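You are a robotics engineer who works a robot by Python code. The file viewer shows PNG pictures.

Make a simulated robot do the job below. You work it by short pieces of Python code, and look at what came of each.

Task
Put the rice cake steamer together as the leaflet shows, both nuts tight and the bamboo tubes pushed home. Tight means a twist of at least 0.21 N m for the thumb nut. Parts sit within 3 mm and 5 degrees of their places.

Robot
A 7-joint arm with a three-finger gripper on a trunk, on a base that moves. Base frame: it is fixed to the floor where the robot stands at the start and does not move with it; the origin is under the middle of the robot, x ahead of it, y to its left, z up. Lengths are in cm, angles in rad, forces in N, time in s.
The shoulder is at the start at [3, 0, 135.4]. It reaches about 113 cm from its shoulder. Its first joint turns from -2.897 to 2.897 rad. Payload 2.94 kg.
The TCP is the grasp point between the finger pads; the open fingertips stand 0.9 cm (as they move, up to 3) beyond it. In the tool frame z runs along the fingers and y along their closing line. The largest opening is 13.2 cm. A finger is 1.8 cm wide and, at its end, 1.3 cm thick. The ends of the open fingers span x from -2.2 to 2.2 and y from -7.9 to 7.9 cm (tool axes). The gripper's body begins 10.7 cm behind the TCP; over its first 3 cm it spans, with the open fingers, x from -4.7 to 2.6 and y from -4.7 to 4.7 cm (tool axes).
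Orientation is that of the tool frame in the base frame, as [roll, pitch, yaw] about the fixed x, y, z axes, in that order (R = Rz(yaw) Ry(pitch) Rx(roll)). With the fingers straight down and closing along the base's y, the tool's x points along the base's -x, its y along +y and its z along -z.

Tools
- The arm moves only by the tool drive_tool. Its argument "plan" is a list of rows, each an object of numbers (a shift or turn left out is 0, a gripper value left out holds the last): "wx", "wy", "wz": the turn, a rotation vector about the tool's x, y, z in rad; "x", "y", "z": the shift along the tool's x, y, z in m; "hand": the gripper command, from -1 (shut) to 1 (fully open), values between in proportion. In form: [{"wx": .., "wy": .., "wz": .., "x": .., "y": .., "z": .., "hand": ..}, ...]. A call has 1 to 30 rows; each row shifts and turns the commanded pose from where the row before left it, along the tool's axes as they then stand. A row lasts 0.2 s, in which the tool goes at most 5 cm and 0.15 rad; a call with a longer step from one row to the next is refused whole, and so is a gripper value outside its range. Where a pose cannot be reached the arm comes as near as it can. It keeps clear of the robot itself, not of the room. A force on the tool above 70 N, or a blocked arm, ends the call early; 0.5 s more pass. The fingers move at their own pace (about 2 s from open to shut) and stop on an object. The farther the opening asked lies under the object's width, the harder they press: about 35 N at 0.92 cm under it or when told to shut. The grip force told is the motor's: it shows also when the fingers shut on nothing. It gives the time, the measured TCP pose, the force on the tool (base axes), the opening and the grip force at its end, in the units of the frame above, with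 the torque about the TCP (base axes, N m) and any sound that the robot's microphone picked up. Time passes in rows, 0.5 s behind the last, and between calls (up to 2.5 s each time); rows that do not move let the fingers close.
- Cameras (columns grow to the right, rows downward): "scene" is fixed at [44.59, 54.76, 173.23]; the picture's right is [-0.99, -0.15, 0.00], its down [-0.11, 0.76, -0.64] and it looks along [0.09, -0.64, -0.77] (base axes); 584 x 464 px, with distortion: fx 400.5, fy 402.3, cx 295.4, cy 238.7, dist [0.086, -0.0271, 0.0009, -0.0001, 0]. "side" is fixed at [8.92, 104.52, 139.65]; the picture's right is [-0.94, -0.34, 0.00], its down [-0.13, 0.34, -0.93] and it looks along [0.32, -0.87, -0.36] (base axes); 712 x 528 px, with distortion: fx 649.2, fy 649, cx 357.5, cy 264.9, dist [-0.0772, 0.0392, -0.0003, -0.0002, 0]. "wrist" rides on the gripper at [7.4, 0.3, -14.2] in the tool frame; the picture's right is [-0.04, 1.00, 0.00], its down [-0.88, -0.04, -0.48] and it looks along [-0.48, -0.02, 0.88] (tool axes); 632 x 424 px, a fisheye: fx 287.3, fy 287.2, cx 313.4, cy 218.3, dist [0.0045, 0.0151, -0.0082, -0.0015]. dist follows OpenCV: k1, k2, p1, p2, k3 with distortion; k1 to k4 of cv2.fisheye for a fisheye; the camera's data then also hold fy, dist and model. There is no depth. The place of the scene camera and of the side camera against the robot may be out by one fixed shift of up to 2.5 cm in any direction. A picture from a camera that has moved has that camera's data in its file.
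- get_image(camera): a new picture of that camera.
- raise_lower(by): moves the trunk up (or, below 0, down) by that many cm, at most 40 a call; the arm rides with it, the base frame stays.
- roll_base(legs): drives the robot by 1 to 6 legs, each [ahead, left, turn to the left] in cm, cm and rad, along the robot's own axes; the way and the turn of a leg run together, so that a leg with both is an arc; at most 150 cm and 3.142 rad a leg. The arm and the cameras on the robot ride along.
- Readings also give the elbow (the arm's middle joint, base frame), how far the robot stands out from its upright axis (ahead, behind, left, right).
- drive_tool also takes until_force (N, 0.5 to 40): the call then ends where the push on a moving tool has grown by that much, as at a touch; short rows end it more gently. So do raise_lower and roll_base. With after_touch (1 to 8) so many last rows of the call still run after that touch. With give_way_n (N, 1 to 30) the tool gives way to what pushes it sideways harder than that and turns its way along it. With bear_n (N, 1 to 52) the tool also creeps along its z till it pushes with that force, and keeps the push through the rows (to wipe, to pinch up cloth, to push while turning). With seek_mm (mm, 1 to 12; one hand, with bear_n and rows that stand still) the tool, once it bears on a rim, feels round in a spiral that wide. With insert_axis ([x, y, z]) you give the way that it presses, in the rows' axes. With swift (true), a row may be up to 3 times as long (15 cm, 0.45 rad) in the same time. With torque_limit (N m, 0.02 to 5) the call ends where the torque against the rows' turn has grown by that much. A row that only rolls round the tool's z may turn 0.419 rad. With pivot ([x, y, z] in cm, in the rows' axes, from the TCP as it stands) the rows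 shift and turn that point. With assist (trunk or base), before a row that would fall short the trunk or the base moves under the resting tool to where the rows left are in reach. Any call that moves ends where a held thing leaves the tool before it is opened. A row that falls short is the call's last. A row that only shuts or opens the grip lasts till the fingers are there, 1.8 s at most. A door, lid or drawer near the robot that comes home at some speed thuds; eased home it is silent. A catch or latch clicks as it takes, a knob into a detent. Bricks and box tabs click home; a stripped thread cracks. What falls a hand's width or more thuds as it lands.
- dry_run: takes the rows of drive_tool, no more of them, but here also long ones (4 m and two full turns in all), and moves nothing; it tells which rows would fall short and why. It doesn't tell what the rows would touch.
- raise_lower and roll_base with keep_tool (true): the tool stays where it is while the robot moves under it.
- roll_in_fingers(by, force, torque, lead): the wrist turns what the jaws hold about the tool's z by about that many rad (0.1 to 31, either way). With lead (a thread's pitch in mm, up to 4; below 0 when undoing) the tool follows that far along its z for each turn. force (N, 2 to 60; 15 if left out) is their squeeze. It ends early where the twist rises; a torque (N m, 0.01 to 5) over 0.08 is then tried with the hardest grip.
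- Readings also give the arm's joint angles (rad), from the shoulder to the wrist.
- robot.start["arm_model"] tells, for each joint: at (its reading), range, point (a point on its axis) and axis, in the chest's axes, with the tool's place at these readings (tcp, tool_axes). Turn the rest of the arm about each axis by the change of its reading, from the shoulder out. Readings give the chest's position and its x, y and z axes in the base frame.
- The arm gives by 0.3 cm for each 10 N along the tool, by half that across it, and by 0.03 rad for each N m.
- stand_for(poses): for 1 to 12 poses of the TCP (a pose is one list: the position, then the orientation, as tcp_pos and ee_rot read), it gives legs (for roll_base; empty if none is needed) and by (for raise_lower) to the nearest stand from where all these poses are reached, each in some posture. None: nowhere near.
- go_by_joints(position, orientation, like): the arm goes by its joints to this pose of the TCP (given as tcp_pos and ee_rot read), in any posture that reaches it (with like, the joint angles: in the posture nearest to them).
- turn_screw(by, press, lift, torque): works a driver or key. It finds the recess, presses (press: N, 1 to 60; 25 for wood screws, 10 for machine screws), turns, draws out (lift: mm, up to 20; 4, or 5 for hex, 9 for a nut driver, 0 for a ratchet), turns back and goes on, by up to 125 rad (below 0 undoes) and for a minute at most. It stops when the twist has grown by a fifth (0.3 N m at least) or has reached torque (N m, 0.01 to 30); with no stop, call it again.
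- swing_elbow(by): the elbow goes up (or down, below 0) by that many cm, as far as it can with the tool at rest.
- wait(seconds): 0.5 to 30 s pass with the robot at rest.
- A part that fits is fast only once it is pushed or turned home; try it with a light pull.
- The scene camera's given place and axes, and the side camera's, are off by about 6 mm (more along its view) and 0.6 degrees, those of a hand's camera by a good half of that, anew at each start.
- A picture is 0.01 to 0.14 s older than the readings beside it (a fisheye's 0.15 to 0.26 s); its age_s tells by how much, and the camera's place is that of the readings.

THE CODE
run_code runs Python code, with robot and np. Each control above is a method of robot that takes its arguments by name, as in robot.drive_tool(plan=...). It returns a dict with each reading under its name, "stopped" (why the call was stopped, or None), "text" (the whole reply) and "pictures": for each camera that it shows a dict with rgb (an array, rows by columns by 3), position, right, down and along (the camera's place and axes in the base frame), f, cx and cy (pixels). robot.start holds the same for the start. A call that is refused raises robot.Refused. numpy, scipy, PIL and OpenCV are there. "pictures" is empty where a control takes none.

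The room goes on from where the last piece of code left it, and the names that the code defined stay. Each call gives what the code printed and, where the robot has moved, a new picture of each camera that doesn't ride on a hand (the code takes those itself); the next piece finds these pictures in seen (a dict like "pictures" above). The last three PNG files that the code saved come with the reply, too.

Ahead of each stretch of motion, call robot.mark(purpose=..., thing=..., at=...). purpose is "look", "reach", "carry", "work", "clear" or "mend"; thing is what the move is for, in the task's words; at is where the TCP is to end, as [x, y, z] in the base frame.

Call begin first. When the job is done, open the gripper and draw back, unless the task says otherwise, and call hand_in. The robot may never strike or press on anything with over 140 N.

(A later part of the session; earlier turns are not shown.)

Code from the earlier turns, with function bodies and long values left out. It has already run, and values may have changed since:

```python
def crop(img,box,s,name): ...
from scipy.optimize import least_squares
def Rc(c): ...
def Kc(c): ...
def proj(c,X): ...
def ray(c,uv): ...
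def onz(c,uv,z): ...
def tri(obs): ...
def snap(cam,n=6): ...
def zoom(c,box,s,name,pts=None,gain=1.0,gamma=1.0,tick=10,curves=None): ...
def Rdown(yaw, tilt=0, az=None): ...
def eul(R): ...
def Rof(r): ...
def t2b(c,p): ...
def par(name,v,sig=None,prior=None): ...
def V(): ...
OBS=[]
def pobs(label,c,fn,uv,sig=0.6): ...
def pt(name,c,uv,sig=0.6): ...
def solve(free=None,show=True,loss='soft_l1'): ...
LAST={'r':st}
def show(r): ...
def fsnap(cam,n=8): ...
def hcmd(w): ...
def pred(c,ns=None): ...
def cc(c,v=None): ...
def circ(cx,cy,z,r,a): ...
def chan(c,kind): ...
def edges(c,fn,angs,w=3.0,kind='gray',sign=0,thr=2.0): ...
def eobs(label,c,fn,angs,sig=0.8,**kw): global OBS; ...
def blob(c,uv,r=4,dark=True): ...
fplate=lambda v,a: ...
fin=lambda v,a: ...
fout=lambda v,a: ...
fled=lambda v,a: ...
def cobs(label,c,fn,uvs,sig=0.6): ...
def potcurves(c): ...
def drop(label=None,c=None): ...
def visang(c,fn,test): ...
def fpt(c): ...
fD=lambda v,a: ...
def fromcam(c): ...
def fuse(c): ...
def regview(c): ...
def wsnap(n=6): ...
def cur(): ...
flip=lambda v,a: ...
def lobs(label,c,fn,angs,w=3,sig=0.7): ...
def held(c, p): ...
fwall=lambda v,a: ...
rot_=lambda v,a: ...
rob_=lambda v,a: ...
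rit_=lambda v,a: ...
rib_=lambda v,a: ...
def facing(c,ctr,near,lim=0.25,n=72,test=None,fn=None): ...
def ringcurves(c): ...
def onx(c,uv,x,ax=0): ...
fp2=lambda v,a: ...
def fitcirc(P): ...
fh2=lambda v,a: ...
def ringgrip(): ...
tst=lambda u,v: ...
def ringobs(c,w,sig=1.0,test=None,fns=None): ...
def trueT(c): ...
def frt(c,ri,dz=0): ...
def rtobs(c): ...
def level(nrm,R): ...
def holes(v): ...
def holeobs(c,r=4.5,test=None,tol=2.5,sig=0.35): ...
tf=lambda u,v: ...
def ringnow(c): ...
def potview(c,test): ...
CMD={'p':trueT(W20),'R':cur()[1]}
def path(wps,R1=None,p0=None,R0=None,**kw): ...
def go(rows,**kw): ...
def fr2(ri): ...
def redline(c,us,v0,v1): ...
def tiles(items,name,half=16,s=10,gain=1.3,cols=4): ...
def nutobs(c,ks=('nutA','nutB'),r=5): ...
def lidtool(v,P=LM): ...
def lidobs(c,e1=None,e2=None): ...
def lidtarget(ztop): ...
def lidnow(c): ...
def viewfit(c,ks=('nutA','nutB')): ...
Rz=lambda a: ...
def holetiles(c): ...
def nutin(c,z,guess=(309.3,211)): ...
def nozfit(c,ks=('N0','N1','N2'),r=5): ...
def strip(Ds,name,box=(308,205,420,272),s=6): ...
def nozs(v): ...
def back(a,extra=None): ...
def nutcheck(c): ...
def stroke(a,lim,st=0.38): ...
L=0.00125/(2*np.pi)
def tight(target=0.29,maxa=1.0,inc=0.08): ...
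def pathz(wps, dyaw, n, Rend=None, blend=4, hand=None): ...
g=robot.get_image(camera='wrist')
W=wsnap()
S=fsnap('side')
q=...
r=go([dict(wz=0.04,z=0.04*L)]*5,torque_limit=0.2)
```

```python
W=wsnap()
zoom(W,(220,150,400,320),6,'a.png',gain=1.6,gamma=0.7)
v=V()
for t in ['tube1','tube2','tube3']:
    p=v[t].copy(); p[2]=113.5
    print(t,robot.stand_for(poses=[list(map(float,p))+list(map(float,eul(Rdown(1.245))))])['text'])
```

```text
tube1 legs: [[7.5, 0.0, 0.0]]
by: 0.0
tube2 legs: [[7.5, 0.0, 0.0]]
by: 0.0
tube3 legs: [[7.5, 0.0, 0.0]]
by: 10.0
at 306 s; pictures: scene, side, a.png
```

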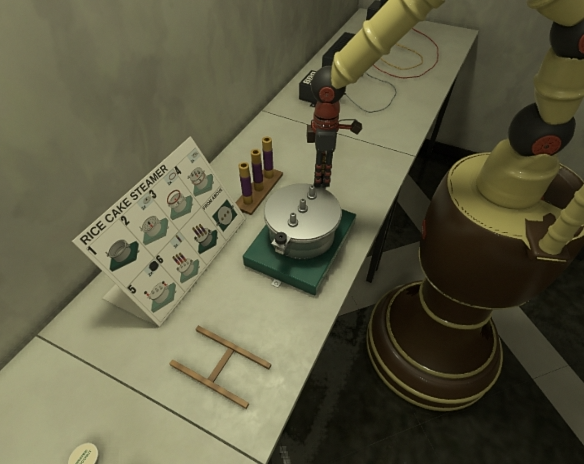

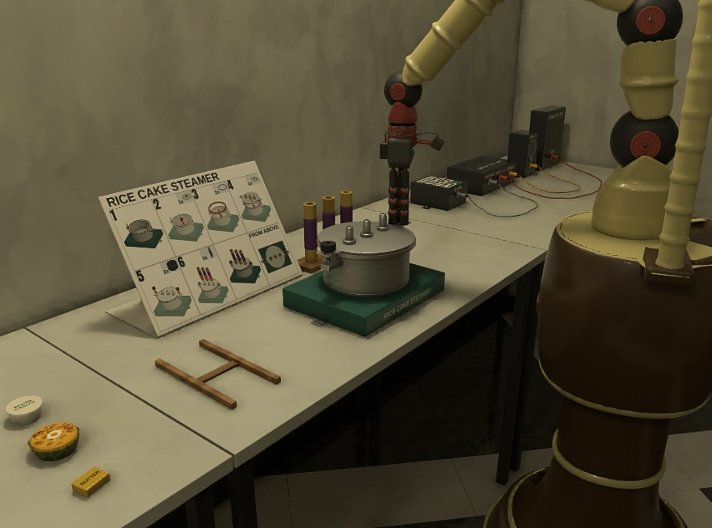

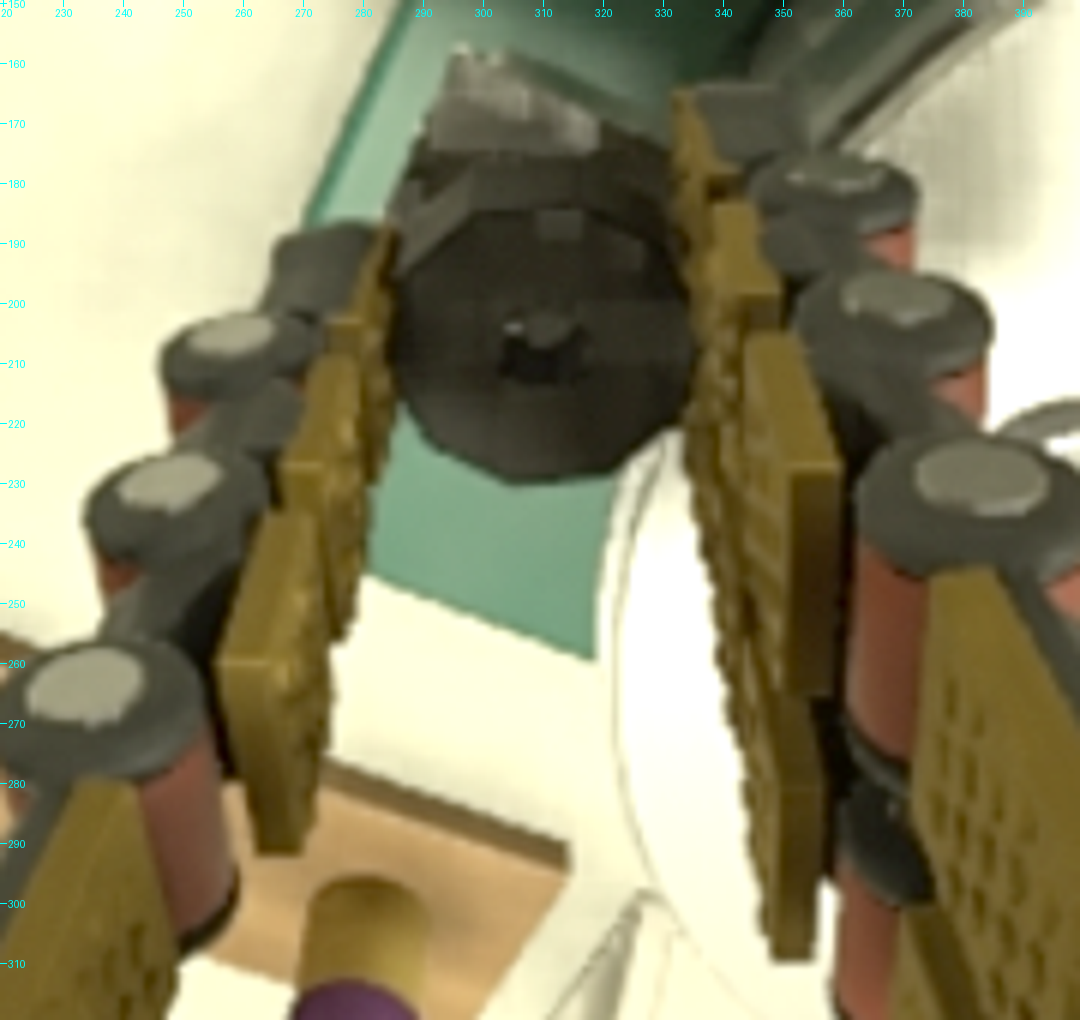

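```python
for uv in [(285,187),(280,203),(279,210),(273,227),(271,236),(266,260)]: print('single',uv,np.round(onx(W,uv,0.85),2))
for uv in [(332,164),(337,180),(338,184),(344,199),(345,206),(351,228)]: print('double',uv,np.round(onx(W,uv,2.15),2))
am=robot.start['arm_model']; print(am)
v=V()
for t in ['tube1','tube3']:
    p=v[t].copy()
    rows=path([[CMD['p'][0],CMD['p'][1],102],[p[0],p[1],102],[p[0],p[1],93],[p[0],p[1],113]],Rdown(1.245),rspan=(0.1,0.5),ease=False)
    print(len(rows)); print(robot.dry_run(plan=rows)['text'])
```

```text
single (285, 187) [ 0.85 -1.49  3.  ]
single (280, 203) [ 0.85 -1.56  0.64]
single (279, 210) [ 0.85 -1.53 -0.23]
single (273, 227) [ 0.85 -1.63 -2.02]
single (271, 236) [ 0.85 -1.62 -2.82]
single (266, 260) [ 0.85 -1.6  -4.63]
double (332, 164) [2.15 1.5  3.18]
double (337, 180) [2.15 1.58 0.37]
double (338, 184) [ 2.15  1.59 -0.21]
double (344, 199) [ 2.15  1.71 -2.06]
double (345, 206) [ 2.15  1.68 -2.78]
double (351, 228) [ 2.15  1.71 -4.64]
{'at': [1.39993, 0.18396, 0.67823, 1.67691, -0.00035, 0.60057, -1.39975], 'range': [[-2.86234, 2.86234], [-1.46608, 2.05949], [-0.45379, 1.65806], [0.03491, 2.56563], [-2.86234, 2.86234], [-2.00713, 2.00713], [-3.00197, 3.00197]], 'point': [[2.86, 0.34, -17.69], [2.84, 0.39, 0.11], [3.51, -3.57, 22.1], [6.84, -22.94, 33.56], [8.71, -33.71, 25.07], [11.44, -49.46, 1.99], [11.45, -49.49, -5.01]], 'axis': [[0.0012, -0.0029, -1.0], [0.9854, 0.1701, 0.0007], [0.9854, 0.1701, 0.0007], [0.9854, 0.1701, 0.0007], [0.0974, -0.5609, -0.8222], [0.9854, 0.1703, 0.0005], [0.0013, -0.0048, -1.0]], 'slides': [False, False, False, False, False, False, False], 'tcp': [11.48, -49.58, -24.81], 'tool_axes': [[-1.0, -0.0001, -0.0013], [-0.0001, 1.0, -0.0048], [0.0013, -0.0048, -1.0]]}
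21
every row is in reach
21
every row is in reach
at 306 s; pictures: scene, side
```

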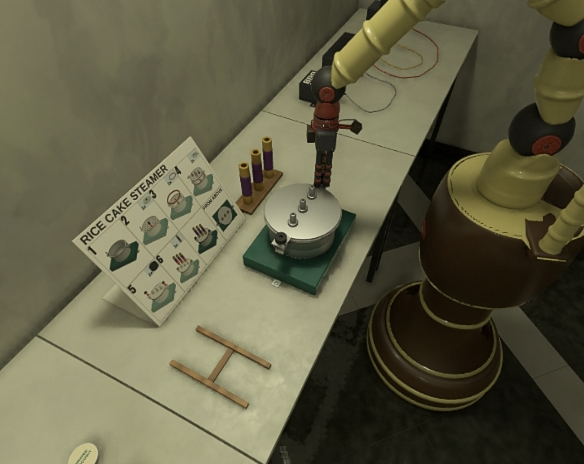

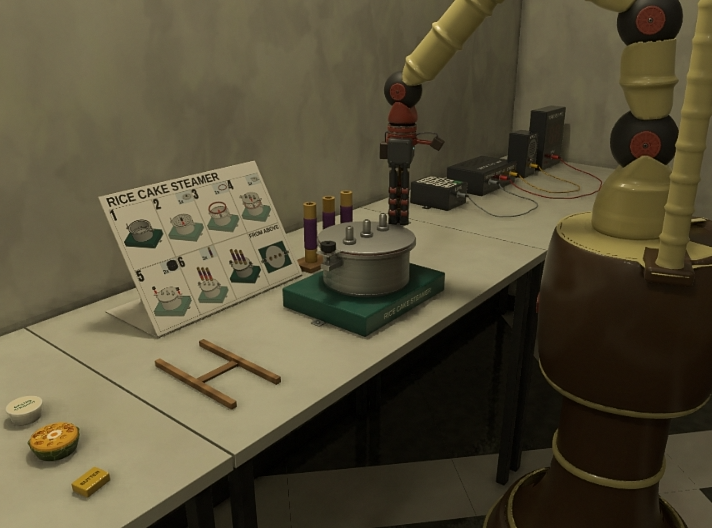

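```python
v=V(); YT=1.245
robot.mark(purpose='clear',thing='thumb nut',at=[47.8,-33.9,100.5])
r=go([dict(hand=hcmd(4.3))])
t1=v['tube1']
robot.mark(purpose='reach',thing='bamboo tube',at=[t1[0],t1[1],99.0])
rows=path([[CMD['p'][0],CMD['p'][1],102.0],[t1[0],t1[1],101.5],[t1[0],t1[1],99.0]],Rdown(YT),step=3.5,rspan=(0.17,0.95),blend=2.5,hand=hcmd(5.0),hfrom=0.3)
print(len(rows))
r=go(rows+[{}]*2)
W52=wsnap(); regview(W52)
zoom(W52,(0,0,632,424),2,'a.png',pts=pred(W52,['tube1','tube2','tube3']),tick=50)
zoom(W52,(250,130,380,330),6,'b.png',pts=pred(W52,['tube1','tube2','tube3']),gain=1.2,gamma=0.8)
```

```text
{'stopped': None, 'clock': 307.0, 'tcp_pos': [47.72, -33.89, 95.96], 'ee_rot': [-3.137, 0.001, -2.957], 'contact_force': [-0.8, 0.0, -0.5], 'wrist_torque': [0.02, -0.02, 0.01], 'grip_width': 4.32, 'gripper_force': 0.1}
    mean force: [0.07, -1.05, -1.05]
    joint angles: [0.012, 0.096, 0.618, 1.73, -0.005, 0.691, -0.192]
    joints allow a turn about the tool's z of: [3.142, -2.793]
   meas-cmd [-0.07  0.01 -0.05] [-0.0013  0.0018  0.011 ]
13
{'stopped': None, 'clock': 310.8, 'tcp_pos': [66.82, -48.95, 98.98], 'ee_rot': [-3.141, -0.004, -1.889], 'contact_force': [-0.4, 0.6, 0.0], 'wrist_torque': [-0.03, -0.05, -0.02], 'grip_width': 5.04, 'gripper_force': 0.0}
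    mean force: [-0.11, -0.03, -0.24]
    joint angles: [0.223, 0.569, 0.387, 1.154, -0.005, 1.025, -1.471]
    joints allow a turn about the tool's z of: [4.363, -1.396]
   meas-cmd [ 0.08  0.31 -0.02] [-0.004   0.0007  0.0076]
at 311 s; pictures: scene, side, a.png, b.png
```

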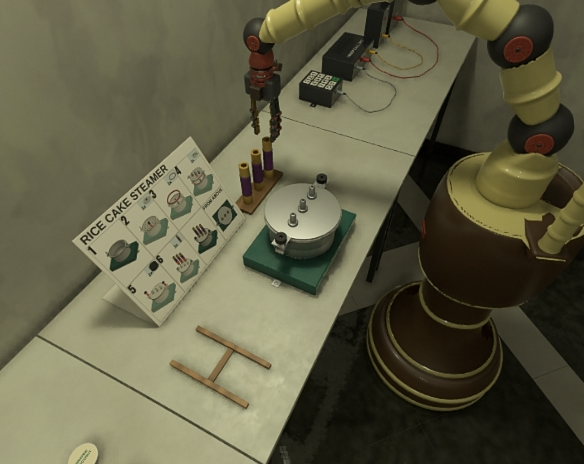

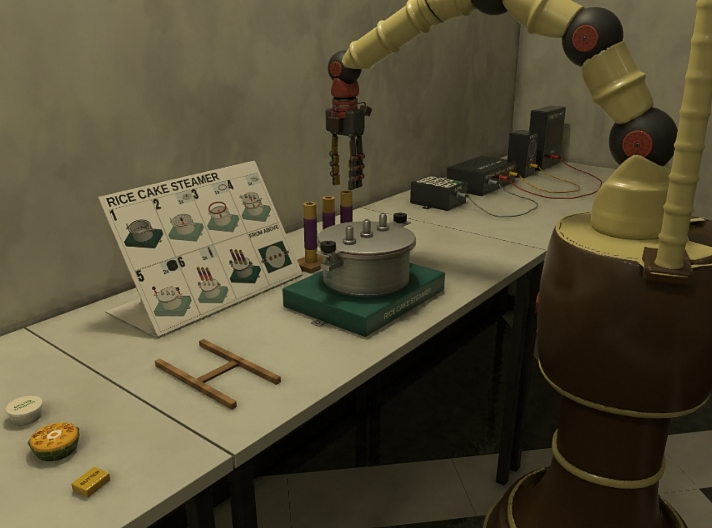

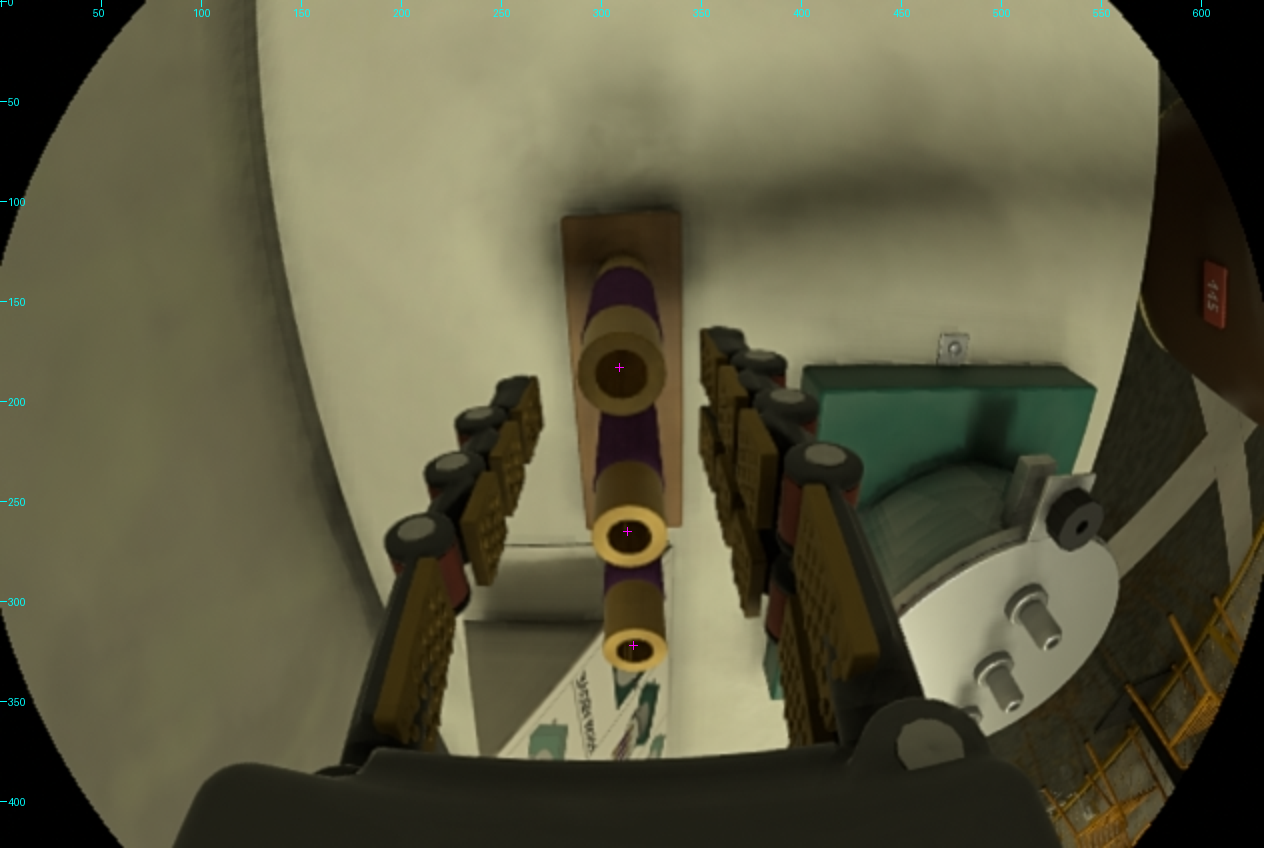

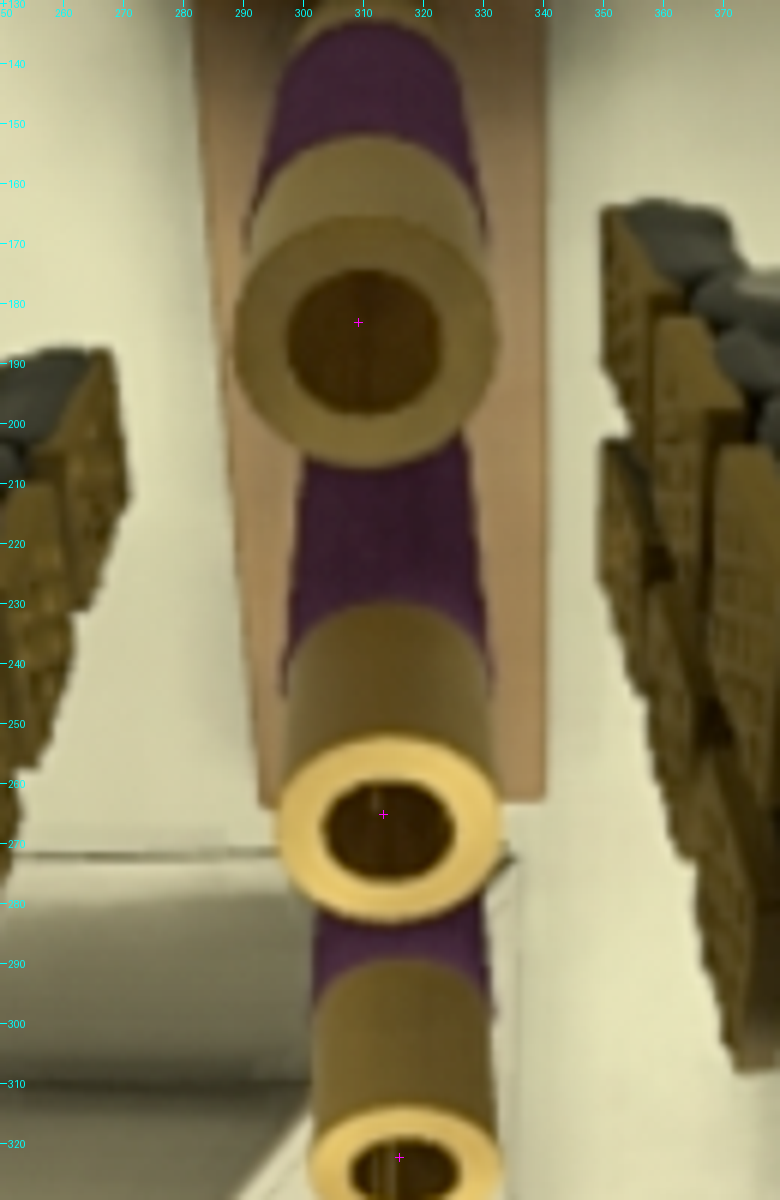

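```python
from scipy.ndimage import map_coordinates
def samp(c,uv,wt=(1/3,1/3,1/3)):
    im=c['rgb'].astype(float)@np.array(wt); uv=np.array(uv); return map_coordinates(im,[uv[...,1],uv[...,0]],order=1)
def rimpts(c,ctr,r,span=0.3,angs=None,sign=1,wt=(1/3,1/3,1/3)):
    C=cc(c); out=[]; rr=np.linspace(r-span,r+span,41)
    for a in (np.linspace(0,2*np.pi,24,endpoint=False) if angs is None else angs):
        uv=proj(C,ctr+np.outer(rr,[np.cos(a),np.sin(a),0])); g=np.gradient(samp(c,uv,wt))*sign
        g=np.clip(g-0.3*g.max(),0,None); i=g.argmax(); m=np.abs(np.arange(41)-i)<8; k=(g*m*np.arange(41)).sum()/(g*m).sum()
        out.append([np.interp(k,np.arange(41),uv[:,0]),np.interp(k,np.arange(41),uv[:,1])])
    return np.array(out)
def fitcirc(c,uv,z):
    P=np.array([np.ravel(onz(cc(c),u,z)) for u in uv])[:,:2]
    f=least_squares(lambda x:np.hypot(*(P-x[:2]).T)-x[2],np.r_[P.mean(0),1],loss='soft_l1',f_scale=0.02); return f.x,np.std(f.fun)
def tubetop(c,p,z=94.2,show=True):
    p=np.array([p[0],p[1],z])
    for _ in range(3):
        uv=rimpts(c,p,0.85,0.38); x,s=fitcirc(c,uv,z); p[:2]=x[:2]
    if show: print('top',np.round(x,3),round(s,3))
    return p,uv
v=V(); TT={}
for t in ['tube1','tube2','tube3']:
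    TT[t],uv=tubetop(W52,v[t]); print(t,np.round(v[t],2))
p=TT['tube1']
uvo=rimpts(W52,p,1.5,0.25,angs=YT+np.linspace(-0.5,0.5,7),sign=-1)
print('outer far',np.round([np.linalg.norm(np.ravel(onz(cc(W52),u,94.2))[:2]-p[:2]) for u in uvo],3))
print('trueT',trueT(W52),'tcp',W52['tcp'])
th=np.linspace(0,2*np.pi,60)
cir=lambda p,r: p+r*np.c_[np.cos(th),np.sin(th),0*th]
zoom(W52,(280,115,345,215),10,'a.png',gain=1.7,gamma=0.8,curves=[proj(cc(W52),cir(p,1.5)),proj(cc(W52),cir(p,.85)),proj(cc(W52),cir(p-[0,0,3.5],1.55)),proj(cc(W52),cir(p-[0,0,15.2],1.5))])
S=fsnap('side'); zoom(S,(295,150,375,280),8,'b.png',gain=1.3,gamma=0.8,curves=[proj(cc(S),cir(TT[t]-[0,0,d],1.5))[::3] for t in TT for d in (0,15.2)])
print([ (o[0],o[1].get('id',o[1]['cam'])) for o in OBS if o[0].startswith('tube')])
```

```text
top [ 66.764 -48.996   0.912] 0.012
tube1 [ 66.74 -49.26  94.17]
top [ 69.011 -42.354   0.892] 0.013
tube2 [ 68.96 -42.65  94.19]
top [ 71.266 -35.706   0.889] 0.019
tube3 [ 71.22 -36.06  94.16]
outer far [1.505 1.565 1.569 1.565 1.556 1.557 1.549]
trueT [ 66.84070339 -48.90211356  98.89342315] tcp [ 66.84070339 -48.90211356  98.89342315]
[('tube1', 'scene'), ('tube1', 'side'), ('tube2', 'scene'), ('tube2', 'side'), ('tube3', 'scene'), ('tube3', 'side'), ('tube1', 'W2'), ('tube2', 'W2'), ('tube3', 'W2'), ('tube1', 'W3'), ('tube2', 'W3'), ('tube2', 'W13'), ('tube3', 'W13')]
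at 311 s; pictures: a.png, b.png
```

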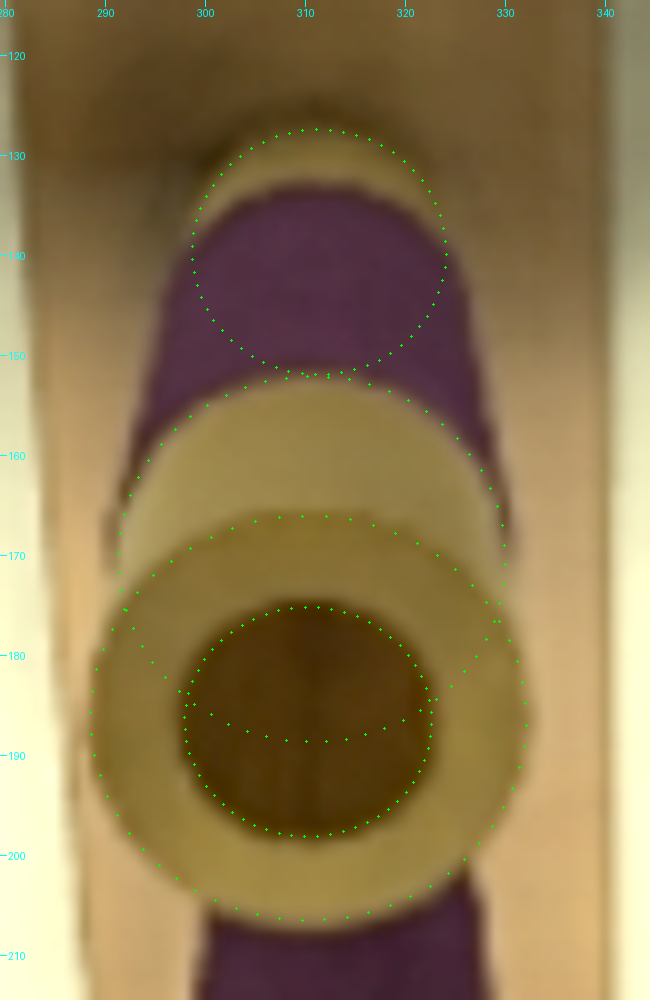

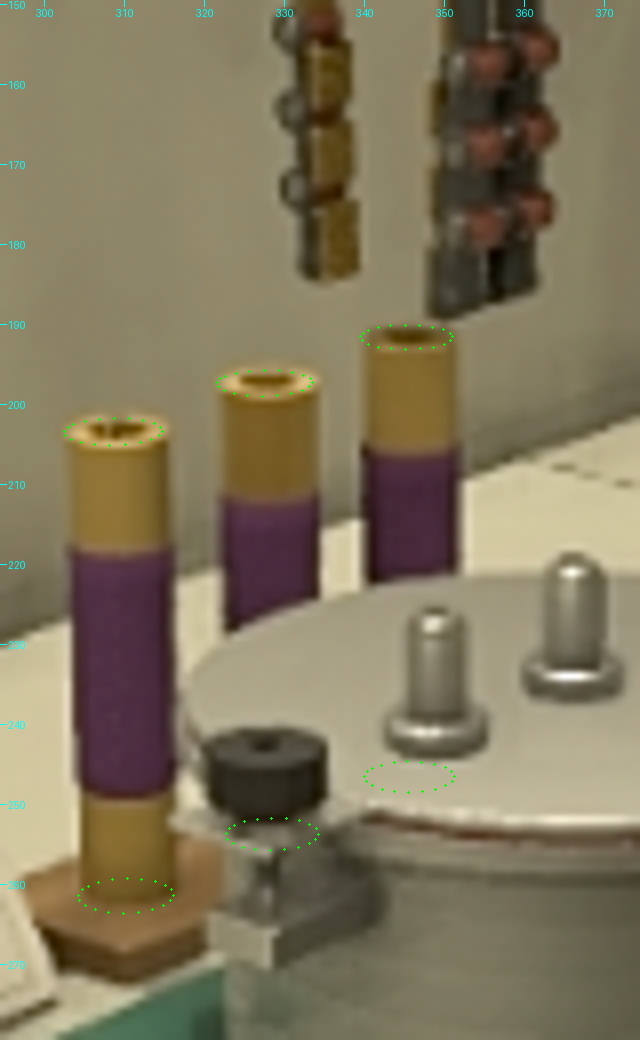

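```python
p=TT['tube1']; T=trueT(W52); d=np.r_[p[:2],91.2]-T; print(d)
robot.mark(purpose='reach',thing='bamboo tube',at=[p[0],p[1],91.2])
tg=CMD['p']+d
r=go(path([[tg[0],tg[1],CMD['p'][2]-1.5],tg],step=2.2,blend=1))
r=go([dict(hand=-1.0)])
W53=wsnap(); regview(W53); S53=fsnap('side')
zoom(W53,(230,130,400,330),5,'a.png',gain=1.4,gamma=0.8)
```

```text
[-0.07711243 -0.09399725 -7.69342315]
{'stopped': None, 'clock': 312.4, 'tcp_pos': [66.76, -49.18, 91.21], 'ee_rot': [-3.141, -0.004, -1.889], 'contact_force': [-0.1, 0.4, 0.7], 'wrist_torque': [-0.01, 0.0, 0.02], 'grip_width': 5.04, 'gripper_force': 0.0}
    joint angles: [0.223, 0.641, 0.436, 1.15, -0.007, 0.908, -1.473]
    joints allow a turn about the tool's z of: [4.363, -1.396]
   meas-cmd [ 0.1   0.18 -0.1 ] [-0.004   0.0007  0.0076]
{'stopped': None, 'clock': 313.8, 'tcp_pos': [66.81, -49.18, 91.22], 'ee_rot': [3.141, -0.006, -1.888], 'contact_force': [-0.1, -0.3, 0.4], 'wrist_torque': [-0.01, -0.02, -0.02], 'grip_width': 2.94, 'gripper_force': 35.0}
    mean force: [-0.26, -0.18, -0.04]
    joint angles: [0.223, 0.644, 0.435, 1.147, -0.007, 0.913, -1.473]
    joints allow a turn about the tool's z of: [4.363, -1.396]
   meas-cmd [ 0.15  0.18 -0.09] [-0.0055  0.0025  0.0086]
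at 314 s; pictures: scene, side, a.png
```

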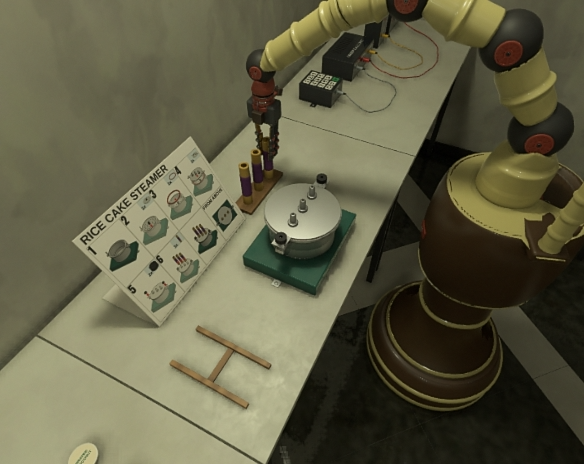

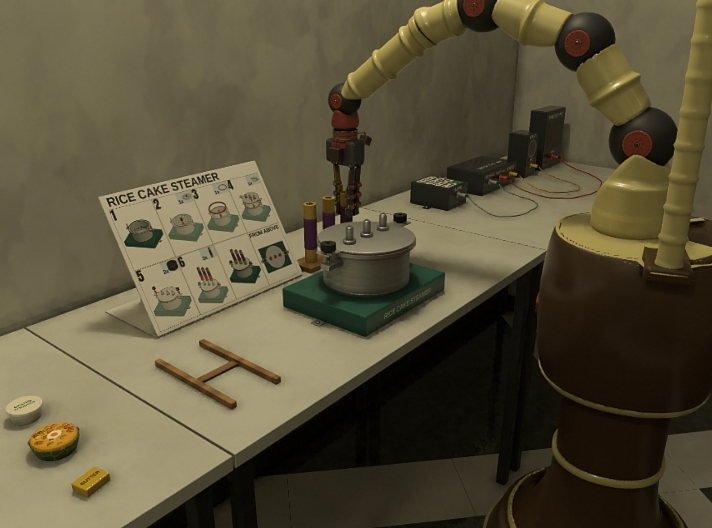

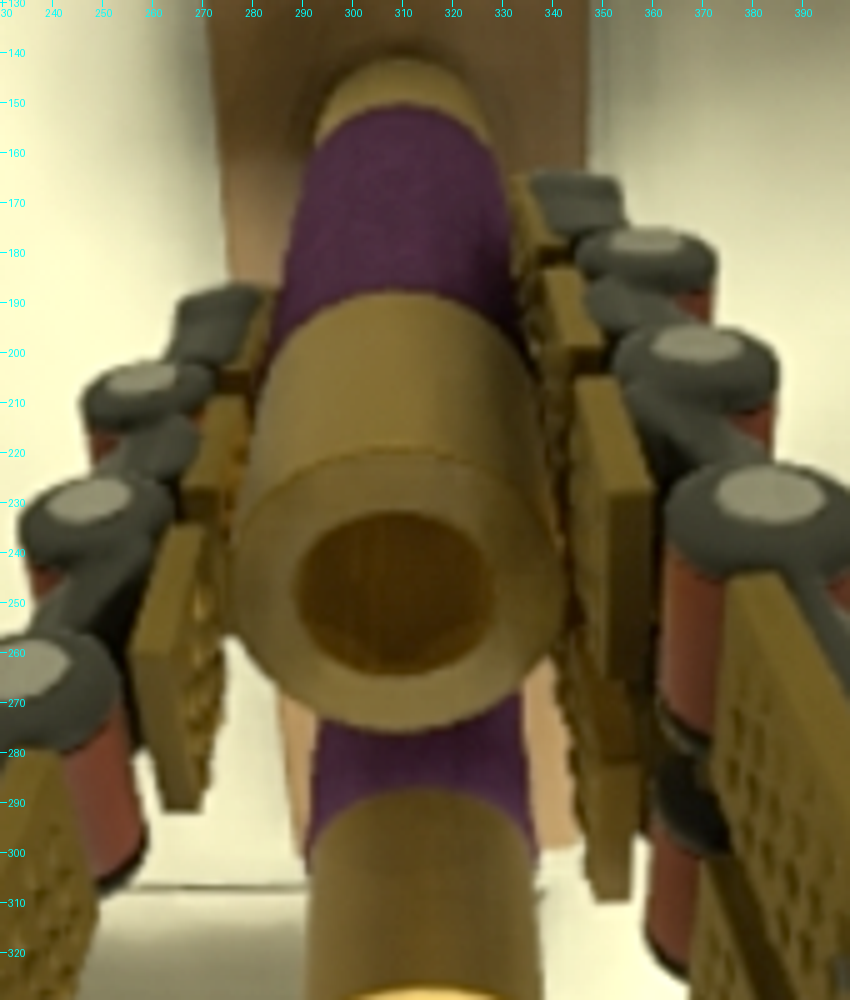

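```python
print(tubetop(W53,p)[0], W53['tcp'])
N=nozs(V()); print(N)
robot.mark(purpose='carry',thing='bamboo tube',at=[N[2][0],N[2][1],105.5])
r=go(path([[0,0,6.0]],p0=np.zeros(3),step=1.3))
W=wsnap(); zoom(W,(200,80,420,330),4,'a.png',gain=1.4,gamma=0.8)
S=fsnap('side'); zoom(S,(285,150,375,290),7,'b.png',gain=1.3,gamma=0.8)
```

```text
top [ 66.753 -49.343   0.898] 0.017
[ 66.75304765 -49.34308083  94.2       ] [ 66.83757885 -49.14563285  91.1414449 ]
[[ 49.79842457 -27.59869832  96.31743261]
 [ 51.6742562  -22.09984793  96.31743261]
 [ 53.55008784 -16.60099753  96.31743261]]
{'stopped': None, 'clock': 315.5, 'tcp_pos': [66.87, -49.09, 97.29], 'ee_rot': [3.139, -0.005, -1.889], 'contact_force': [0.0, -0.7, -0.5], 'wrist_torque': [0.0, 0.01, 0.03], 'grip_width': 2.94, 'gripper_force': 34.9}
    joint angles: [0.225, 0.585, 0.398, 1.154, -0.005, 1.004, -1.473]
    joints allow a turn about the tool's z of: [4.363, -1.396]
   meas-cmd [ 0.21  0.27 -0.02] [-0.0039  0.004   0.0076]
at 316 s; pictures: scene, side, a.png, b.png
```

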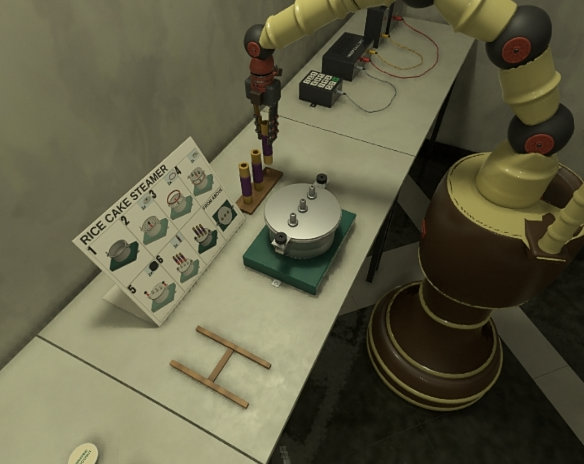

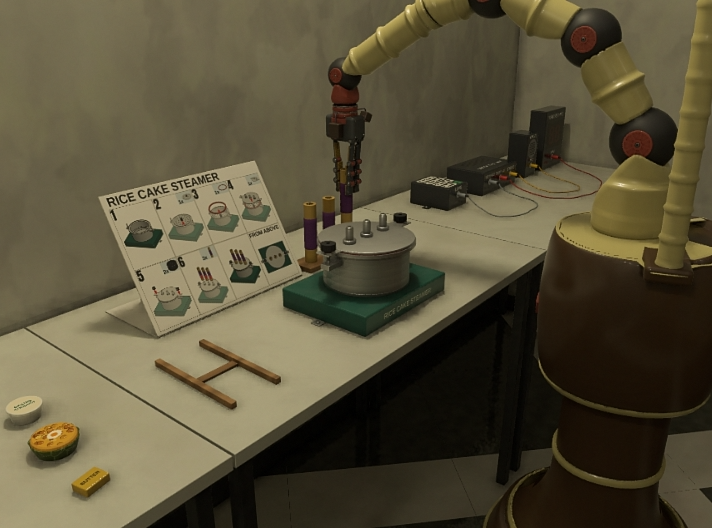

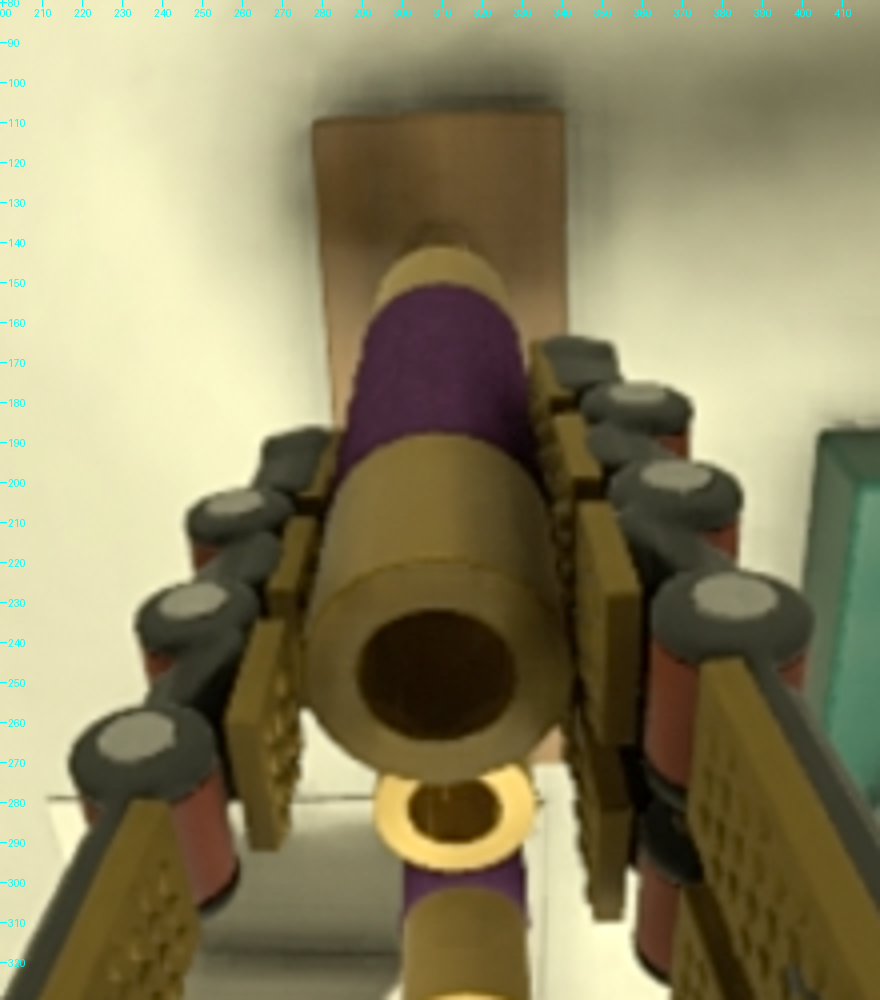

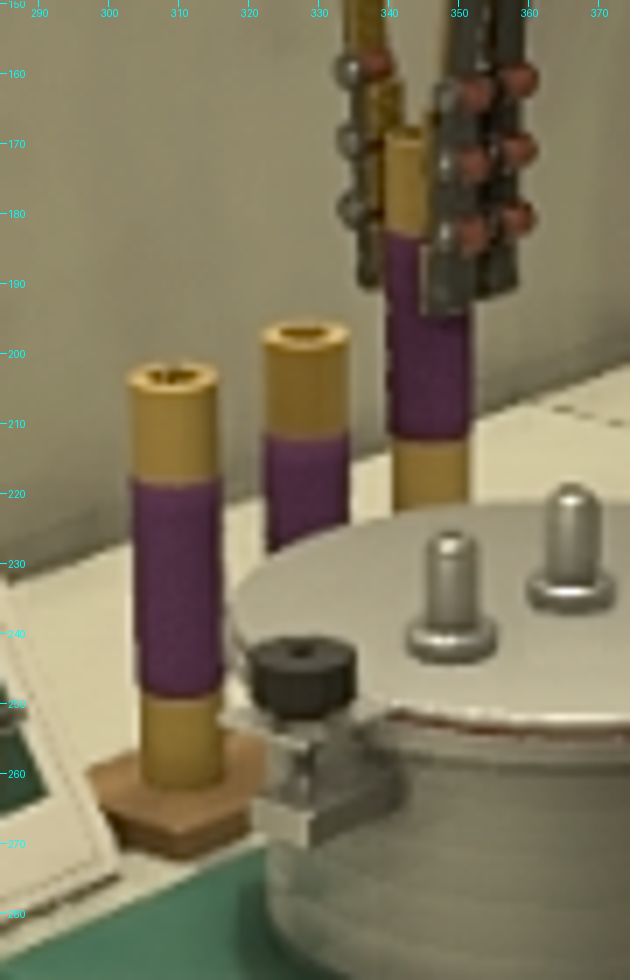

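```python
tg=np.r_[N[2][:2]-[0.1,0.15],110.0]
rows=path([[66.0,-49.0,108.5],tg],Rdown(YT),step=3.6,blend=7)
print(len(rows))
r=go(rows+[{}]*2)
W54=wsnap(); regview(W54); S54=fsnap('side'); D54=fsnap('scene')
zoom(W54,(220,40,400,290),5,'a.png',gain=1.0,gamma=1,pts=proj(cc(W54),N))
zoom(S54,(320,140,420,260),8,'b.png',gain=1.3,gamma=0.8)
```

```text
15
{'stopped': None, 'clock': 319.6, 'tcp_pos': [53.37, -16.54, 109.78], 'ee_rot': [3.139, -0.007, -1.887], 'contact_force': [0.8, -0.1, -1.1], 'wrist_torque': [0.0, 0.0, 0.0], 'grip_width': 2.94, 'gripper_force': 34.5}
    mean force: [-0.19, 0.08, -0.62]
    joint angles: [-0.293, 0.168, 0.431, 1.491, -0.005, 1.052, -0.958]
    joints allow a turn about the tool's z of: [3.84, -1.92]
   meas-cmd [-0.08  0.21 -0.22] [-0.0058  0.0047  0.0096]
at 320 s; pictures: scene, side, a.png, b.png
```

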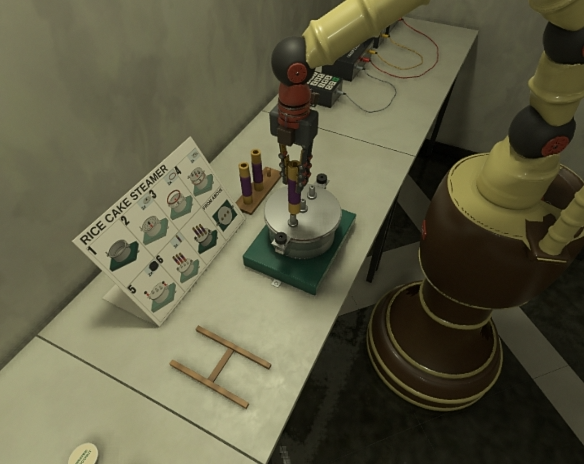

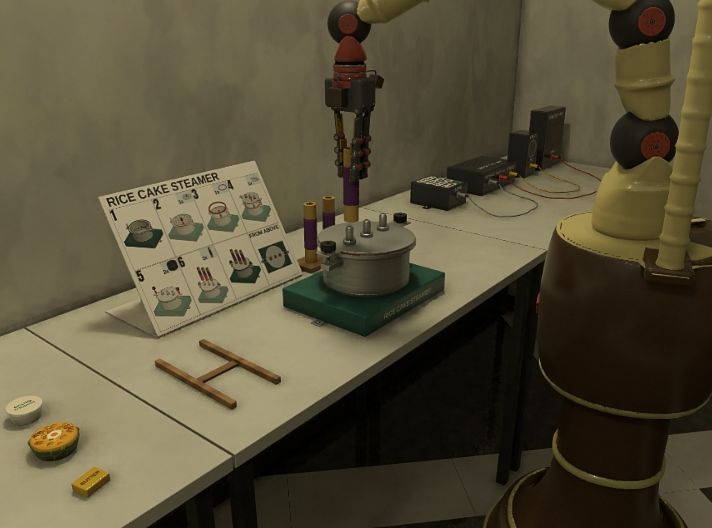

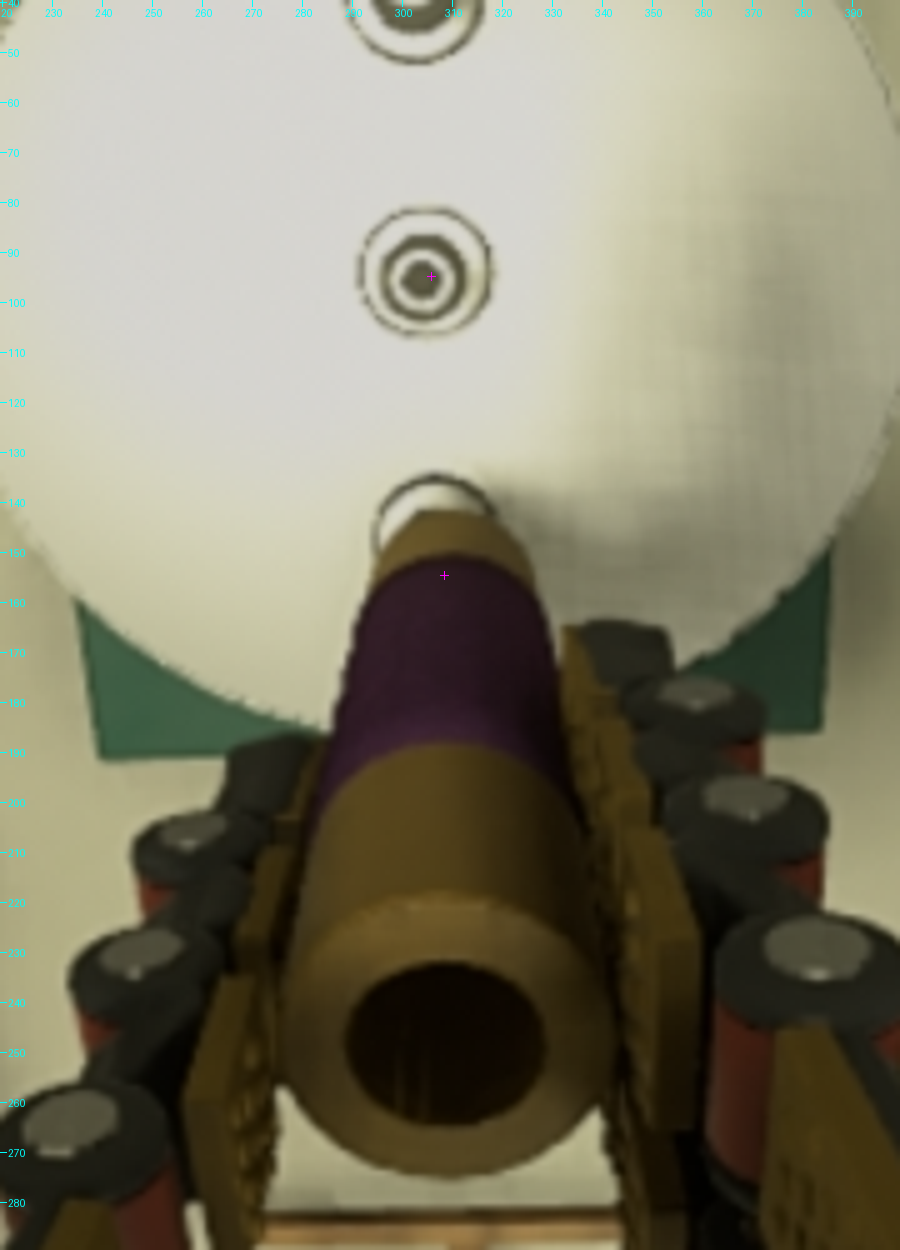

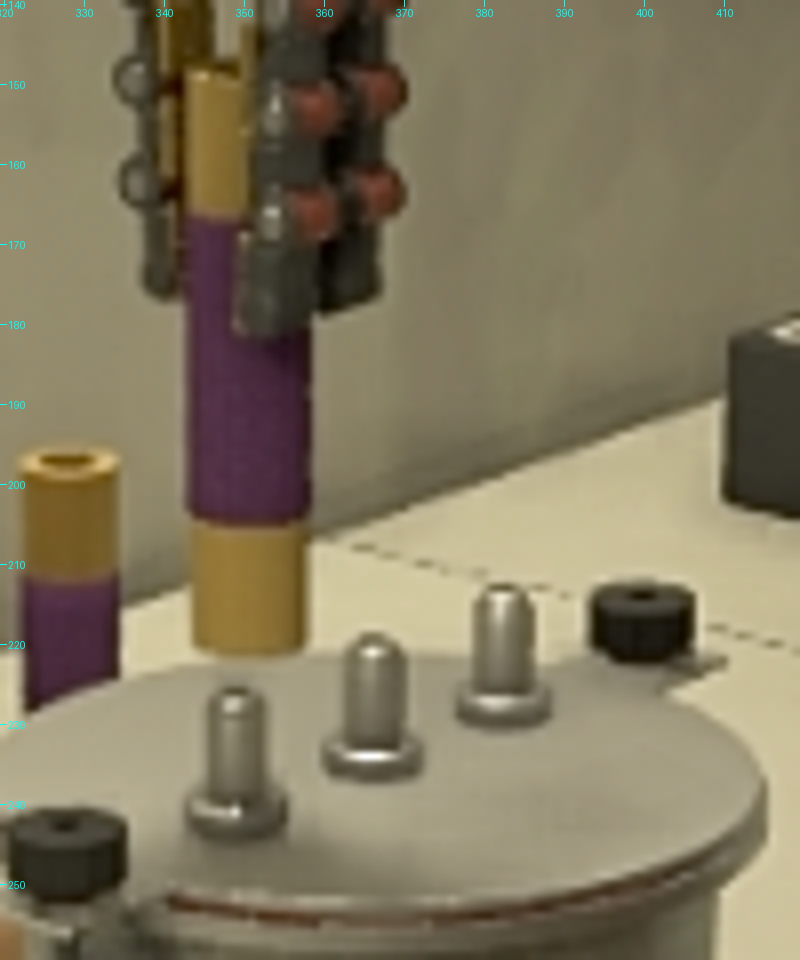

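```python
def ringpts(c,ctr,r,span,angs):
    C=cc(c); out=[]; rr=np.linspace(r-span,r+span,41)
    for a in angs:
        uv=proj(C,ctr+np.outer(rr,[np.cos(a),np.sin(a),0])); s=samp(c,uv); g=s.max()-s; g=np.clip(g-0.5*g.max(),0,None); k=(g*np.arange(41)).sum()/g.sum()
        out.append([np.interp(k,np.arange(41),uv[:,0]),np.interp(k,np.arange(41),uv[:,1])])
    return np.array(out)
def fitc(c,uv,z,r=None):
    P=np.array([np.ravel(onz(cc(c),u,z)) for u in uv])[:,:2]
    if r is None: return fitcirc(c,uv,z)
    x0=fitcirc(c,uv,z)[0][:2]
    f=least_squares(lambda x:np.hypot(*(P-x).T)-r,x0,loss='soft_l1',f_scale=0.02); return np.r_[f.x,r],np.std(f.fun)
c=W54; ZC=93.3
b1=blob(c,(303.7,95.5),4.2); print('N1 top',b1,onz(cc(c),b1,96.3))
b0=blob(c,(301.5,36.5),4.2); print('N0 top',b0,onz(cc(c),b0,96.3))
cen=[]
for k,angs in [(0,np.linspace(0,2*np.pi,24,endpoint=False)),(1,np.linspace(0,2*np.pi,24,endpoint=False)),(2,YT+np.pi+np.linspace(-1.35,0.8,12))]:
    p=np.r_[N[k][:2]+[0.15,0],ZC]
    for _ in range(3):
        uv=ringpts(c,p,1.38,0.2,angs); x,s=fitc(c,uv,ZC,None if k<2 else rc); p[:2]=x[:2]
    if k==1: rc=x[2]
    cen.append(p.copy()); print('collar',k,np.round(x,3),round(s,3))
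print('extrap',2*cen[1]-cen[0], np.linalg.norm(cen[1]-cen[0]))
for zb in (97.5,97.7,97.9):
    p=np.array([53.35,-16.6,zb])
    for _ in range(3):
        uvb=rimpts(c,p,1.53,0.3,angs=YT+np.pi+np.linspace(-1.25,1.25,21),sign=1,wt=(0,0,1)); x,s=fitc(c,uvb,zb); p[:2]=x[:2]
    print('bottom',zb,np.round(x,3),round(s,3),np.round(fitc(c,uvb,zb,1.5)[0],3),np.round(fitc(c,uvb,zb,1.55)[0],3))
for zt in (112.5,112.7,112.9): print(zt,end=' '); tubetop(c,[53.37,-16.6],zt)
print(c['tcp'])
zoom(c,(280,70,340,170),12,'a.png',curves=[uvb,uv])
S=S54
zoom(S,(335,195,395,250),14,'b.png',gain=1.3,gamma=0.8,curves=[proj(cc(S),cir(np.r_[p[:2],97.7],1.53))[::2]]+[proj(cc(S),cir(n,0.55))[::4] for n in N]+[proj(cc(S),cir(n,1.4))[::2] for n in cen],tick=5)
```

```text
N1 top [303.88424125  95.57726515] [ 51.8677453  -22.09062587  96.3       ]
N0 top [301.38260061  34.42803637] [ 49.98889251 -27.55589567  96.3       ]
collar 0 [ 50.013 -27.512   1.307] 0.028
collar 1 [ 51.884 -22.087   1.317] 0.02
collar 2 [ 53.78  -16.663   1.317] 0.015
extrap [ 53.75437421 -16.6620068   93.3       ] 5.7385060597339175
bottom 97.5 [ 53.359 -16.626   1.512] 0.085 [ 53.352 -16.64    1.5  ] [ 53.377 -16.58    1.55 ]
bottom 97.7 [ 53.336 -16.685   1.494] 0.084 [ 53.339 -16.678   1.5  ] [ 53.361 -16.616   1.55 ]
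bottom 97.9 [ 53.286 -16.785   1.455] 0.107 [ 53.319 -16.729   1.5  ] [ 53.346 -16.668   1.55 ]
112.5 top [ 53.394 -16.457   0.923] 0.007
112.7 top [ 53.344 -16.582   0.906] 0.007
112.9 top [ 53.293 -16.706   0.889] 0.007
[ 53.40930586 -16.45058386 109.74033207]
at 320 s; pictures: a.png, b.png
```

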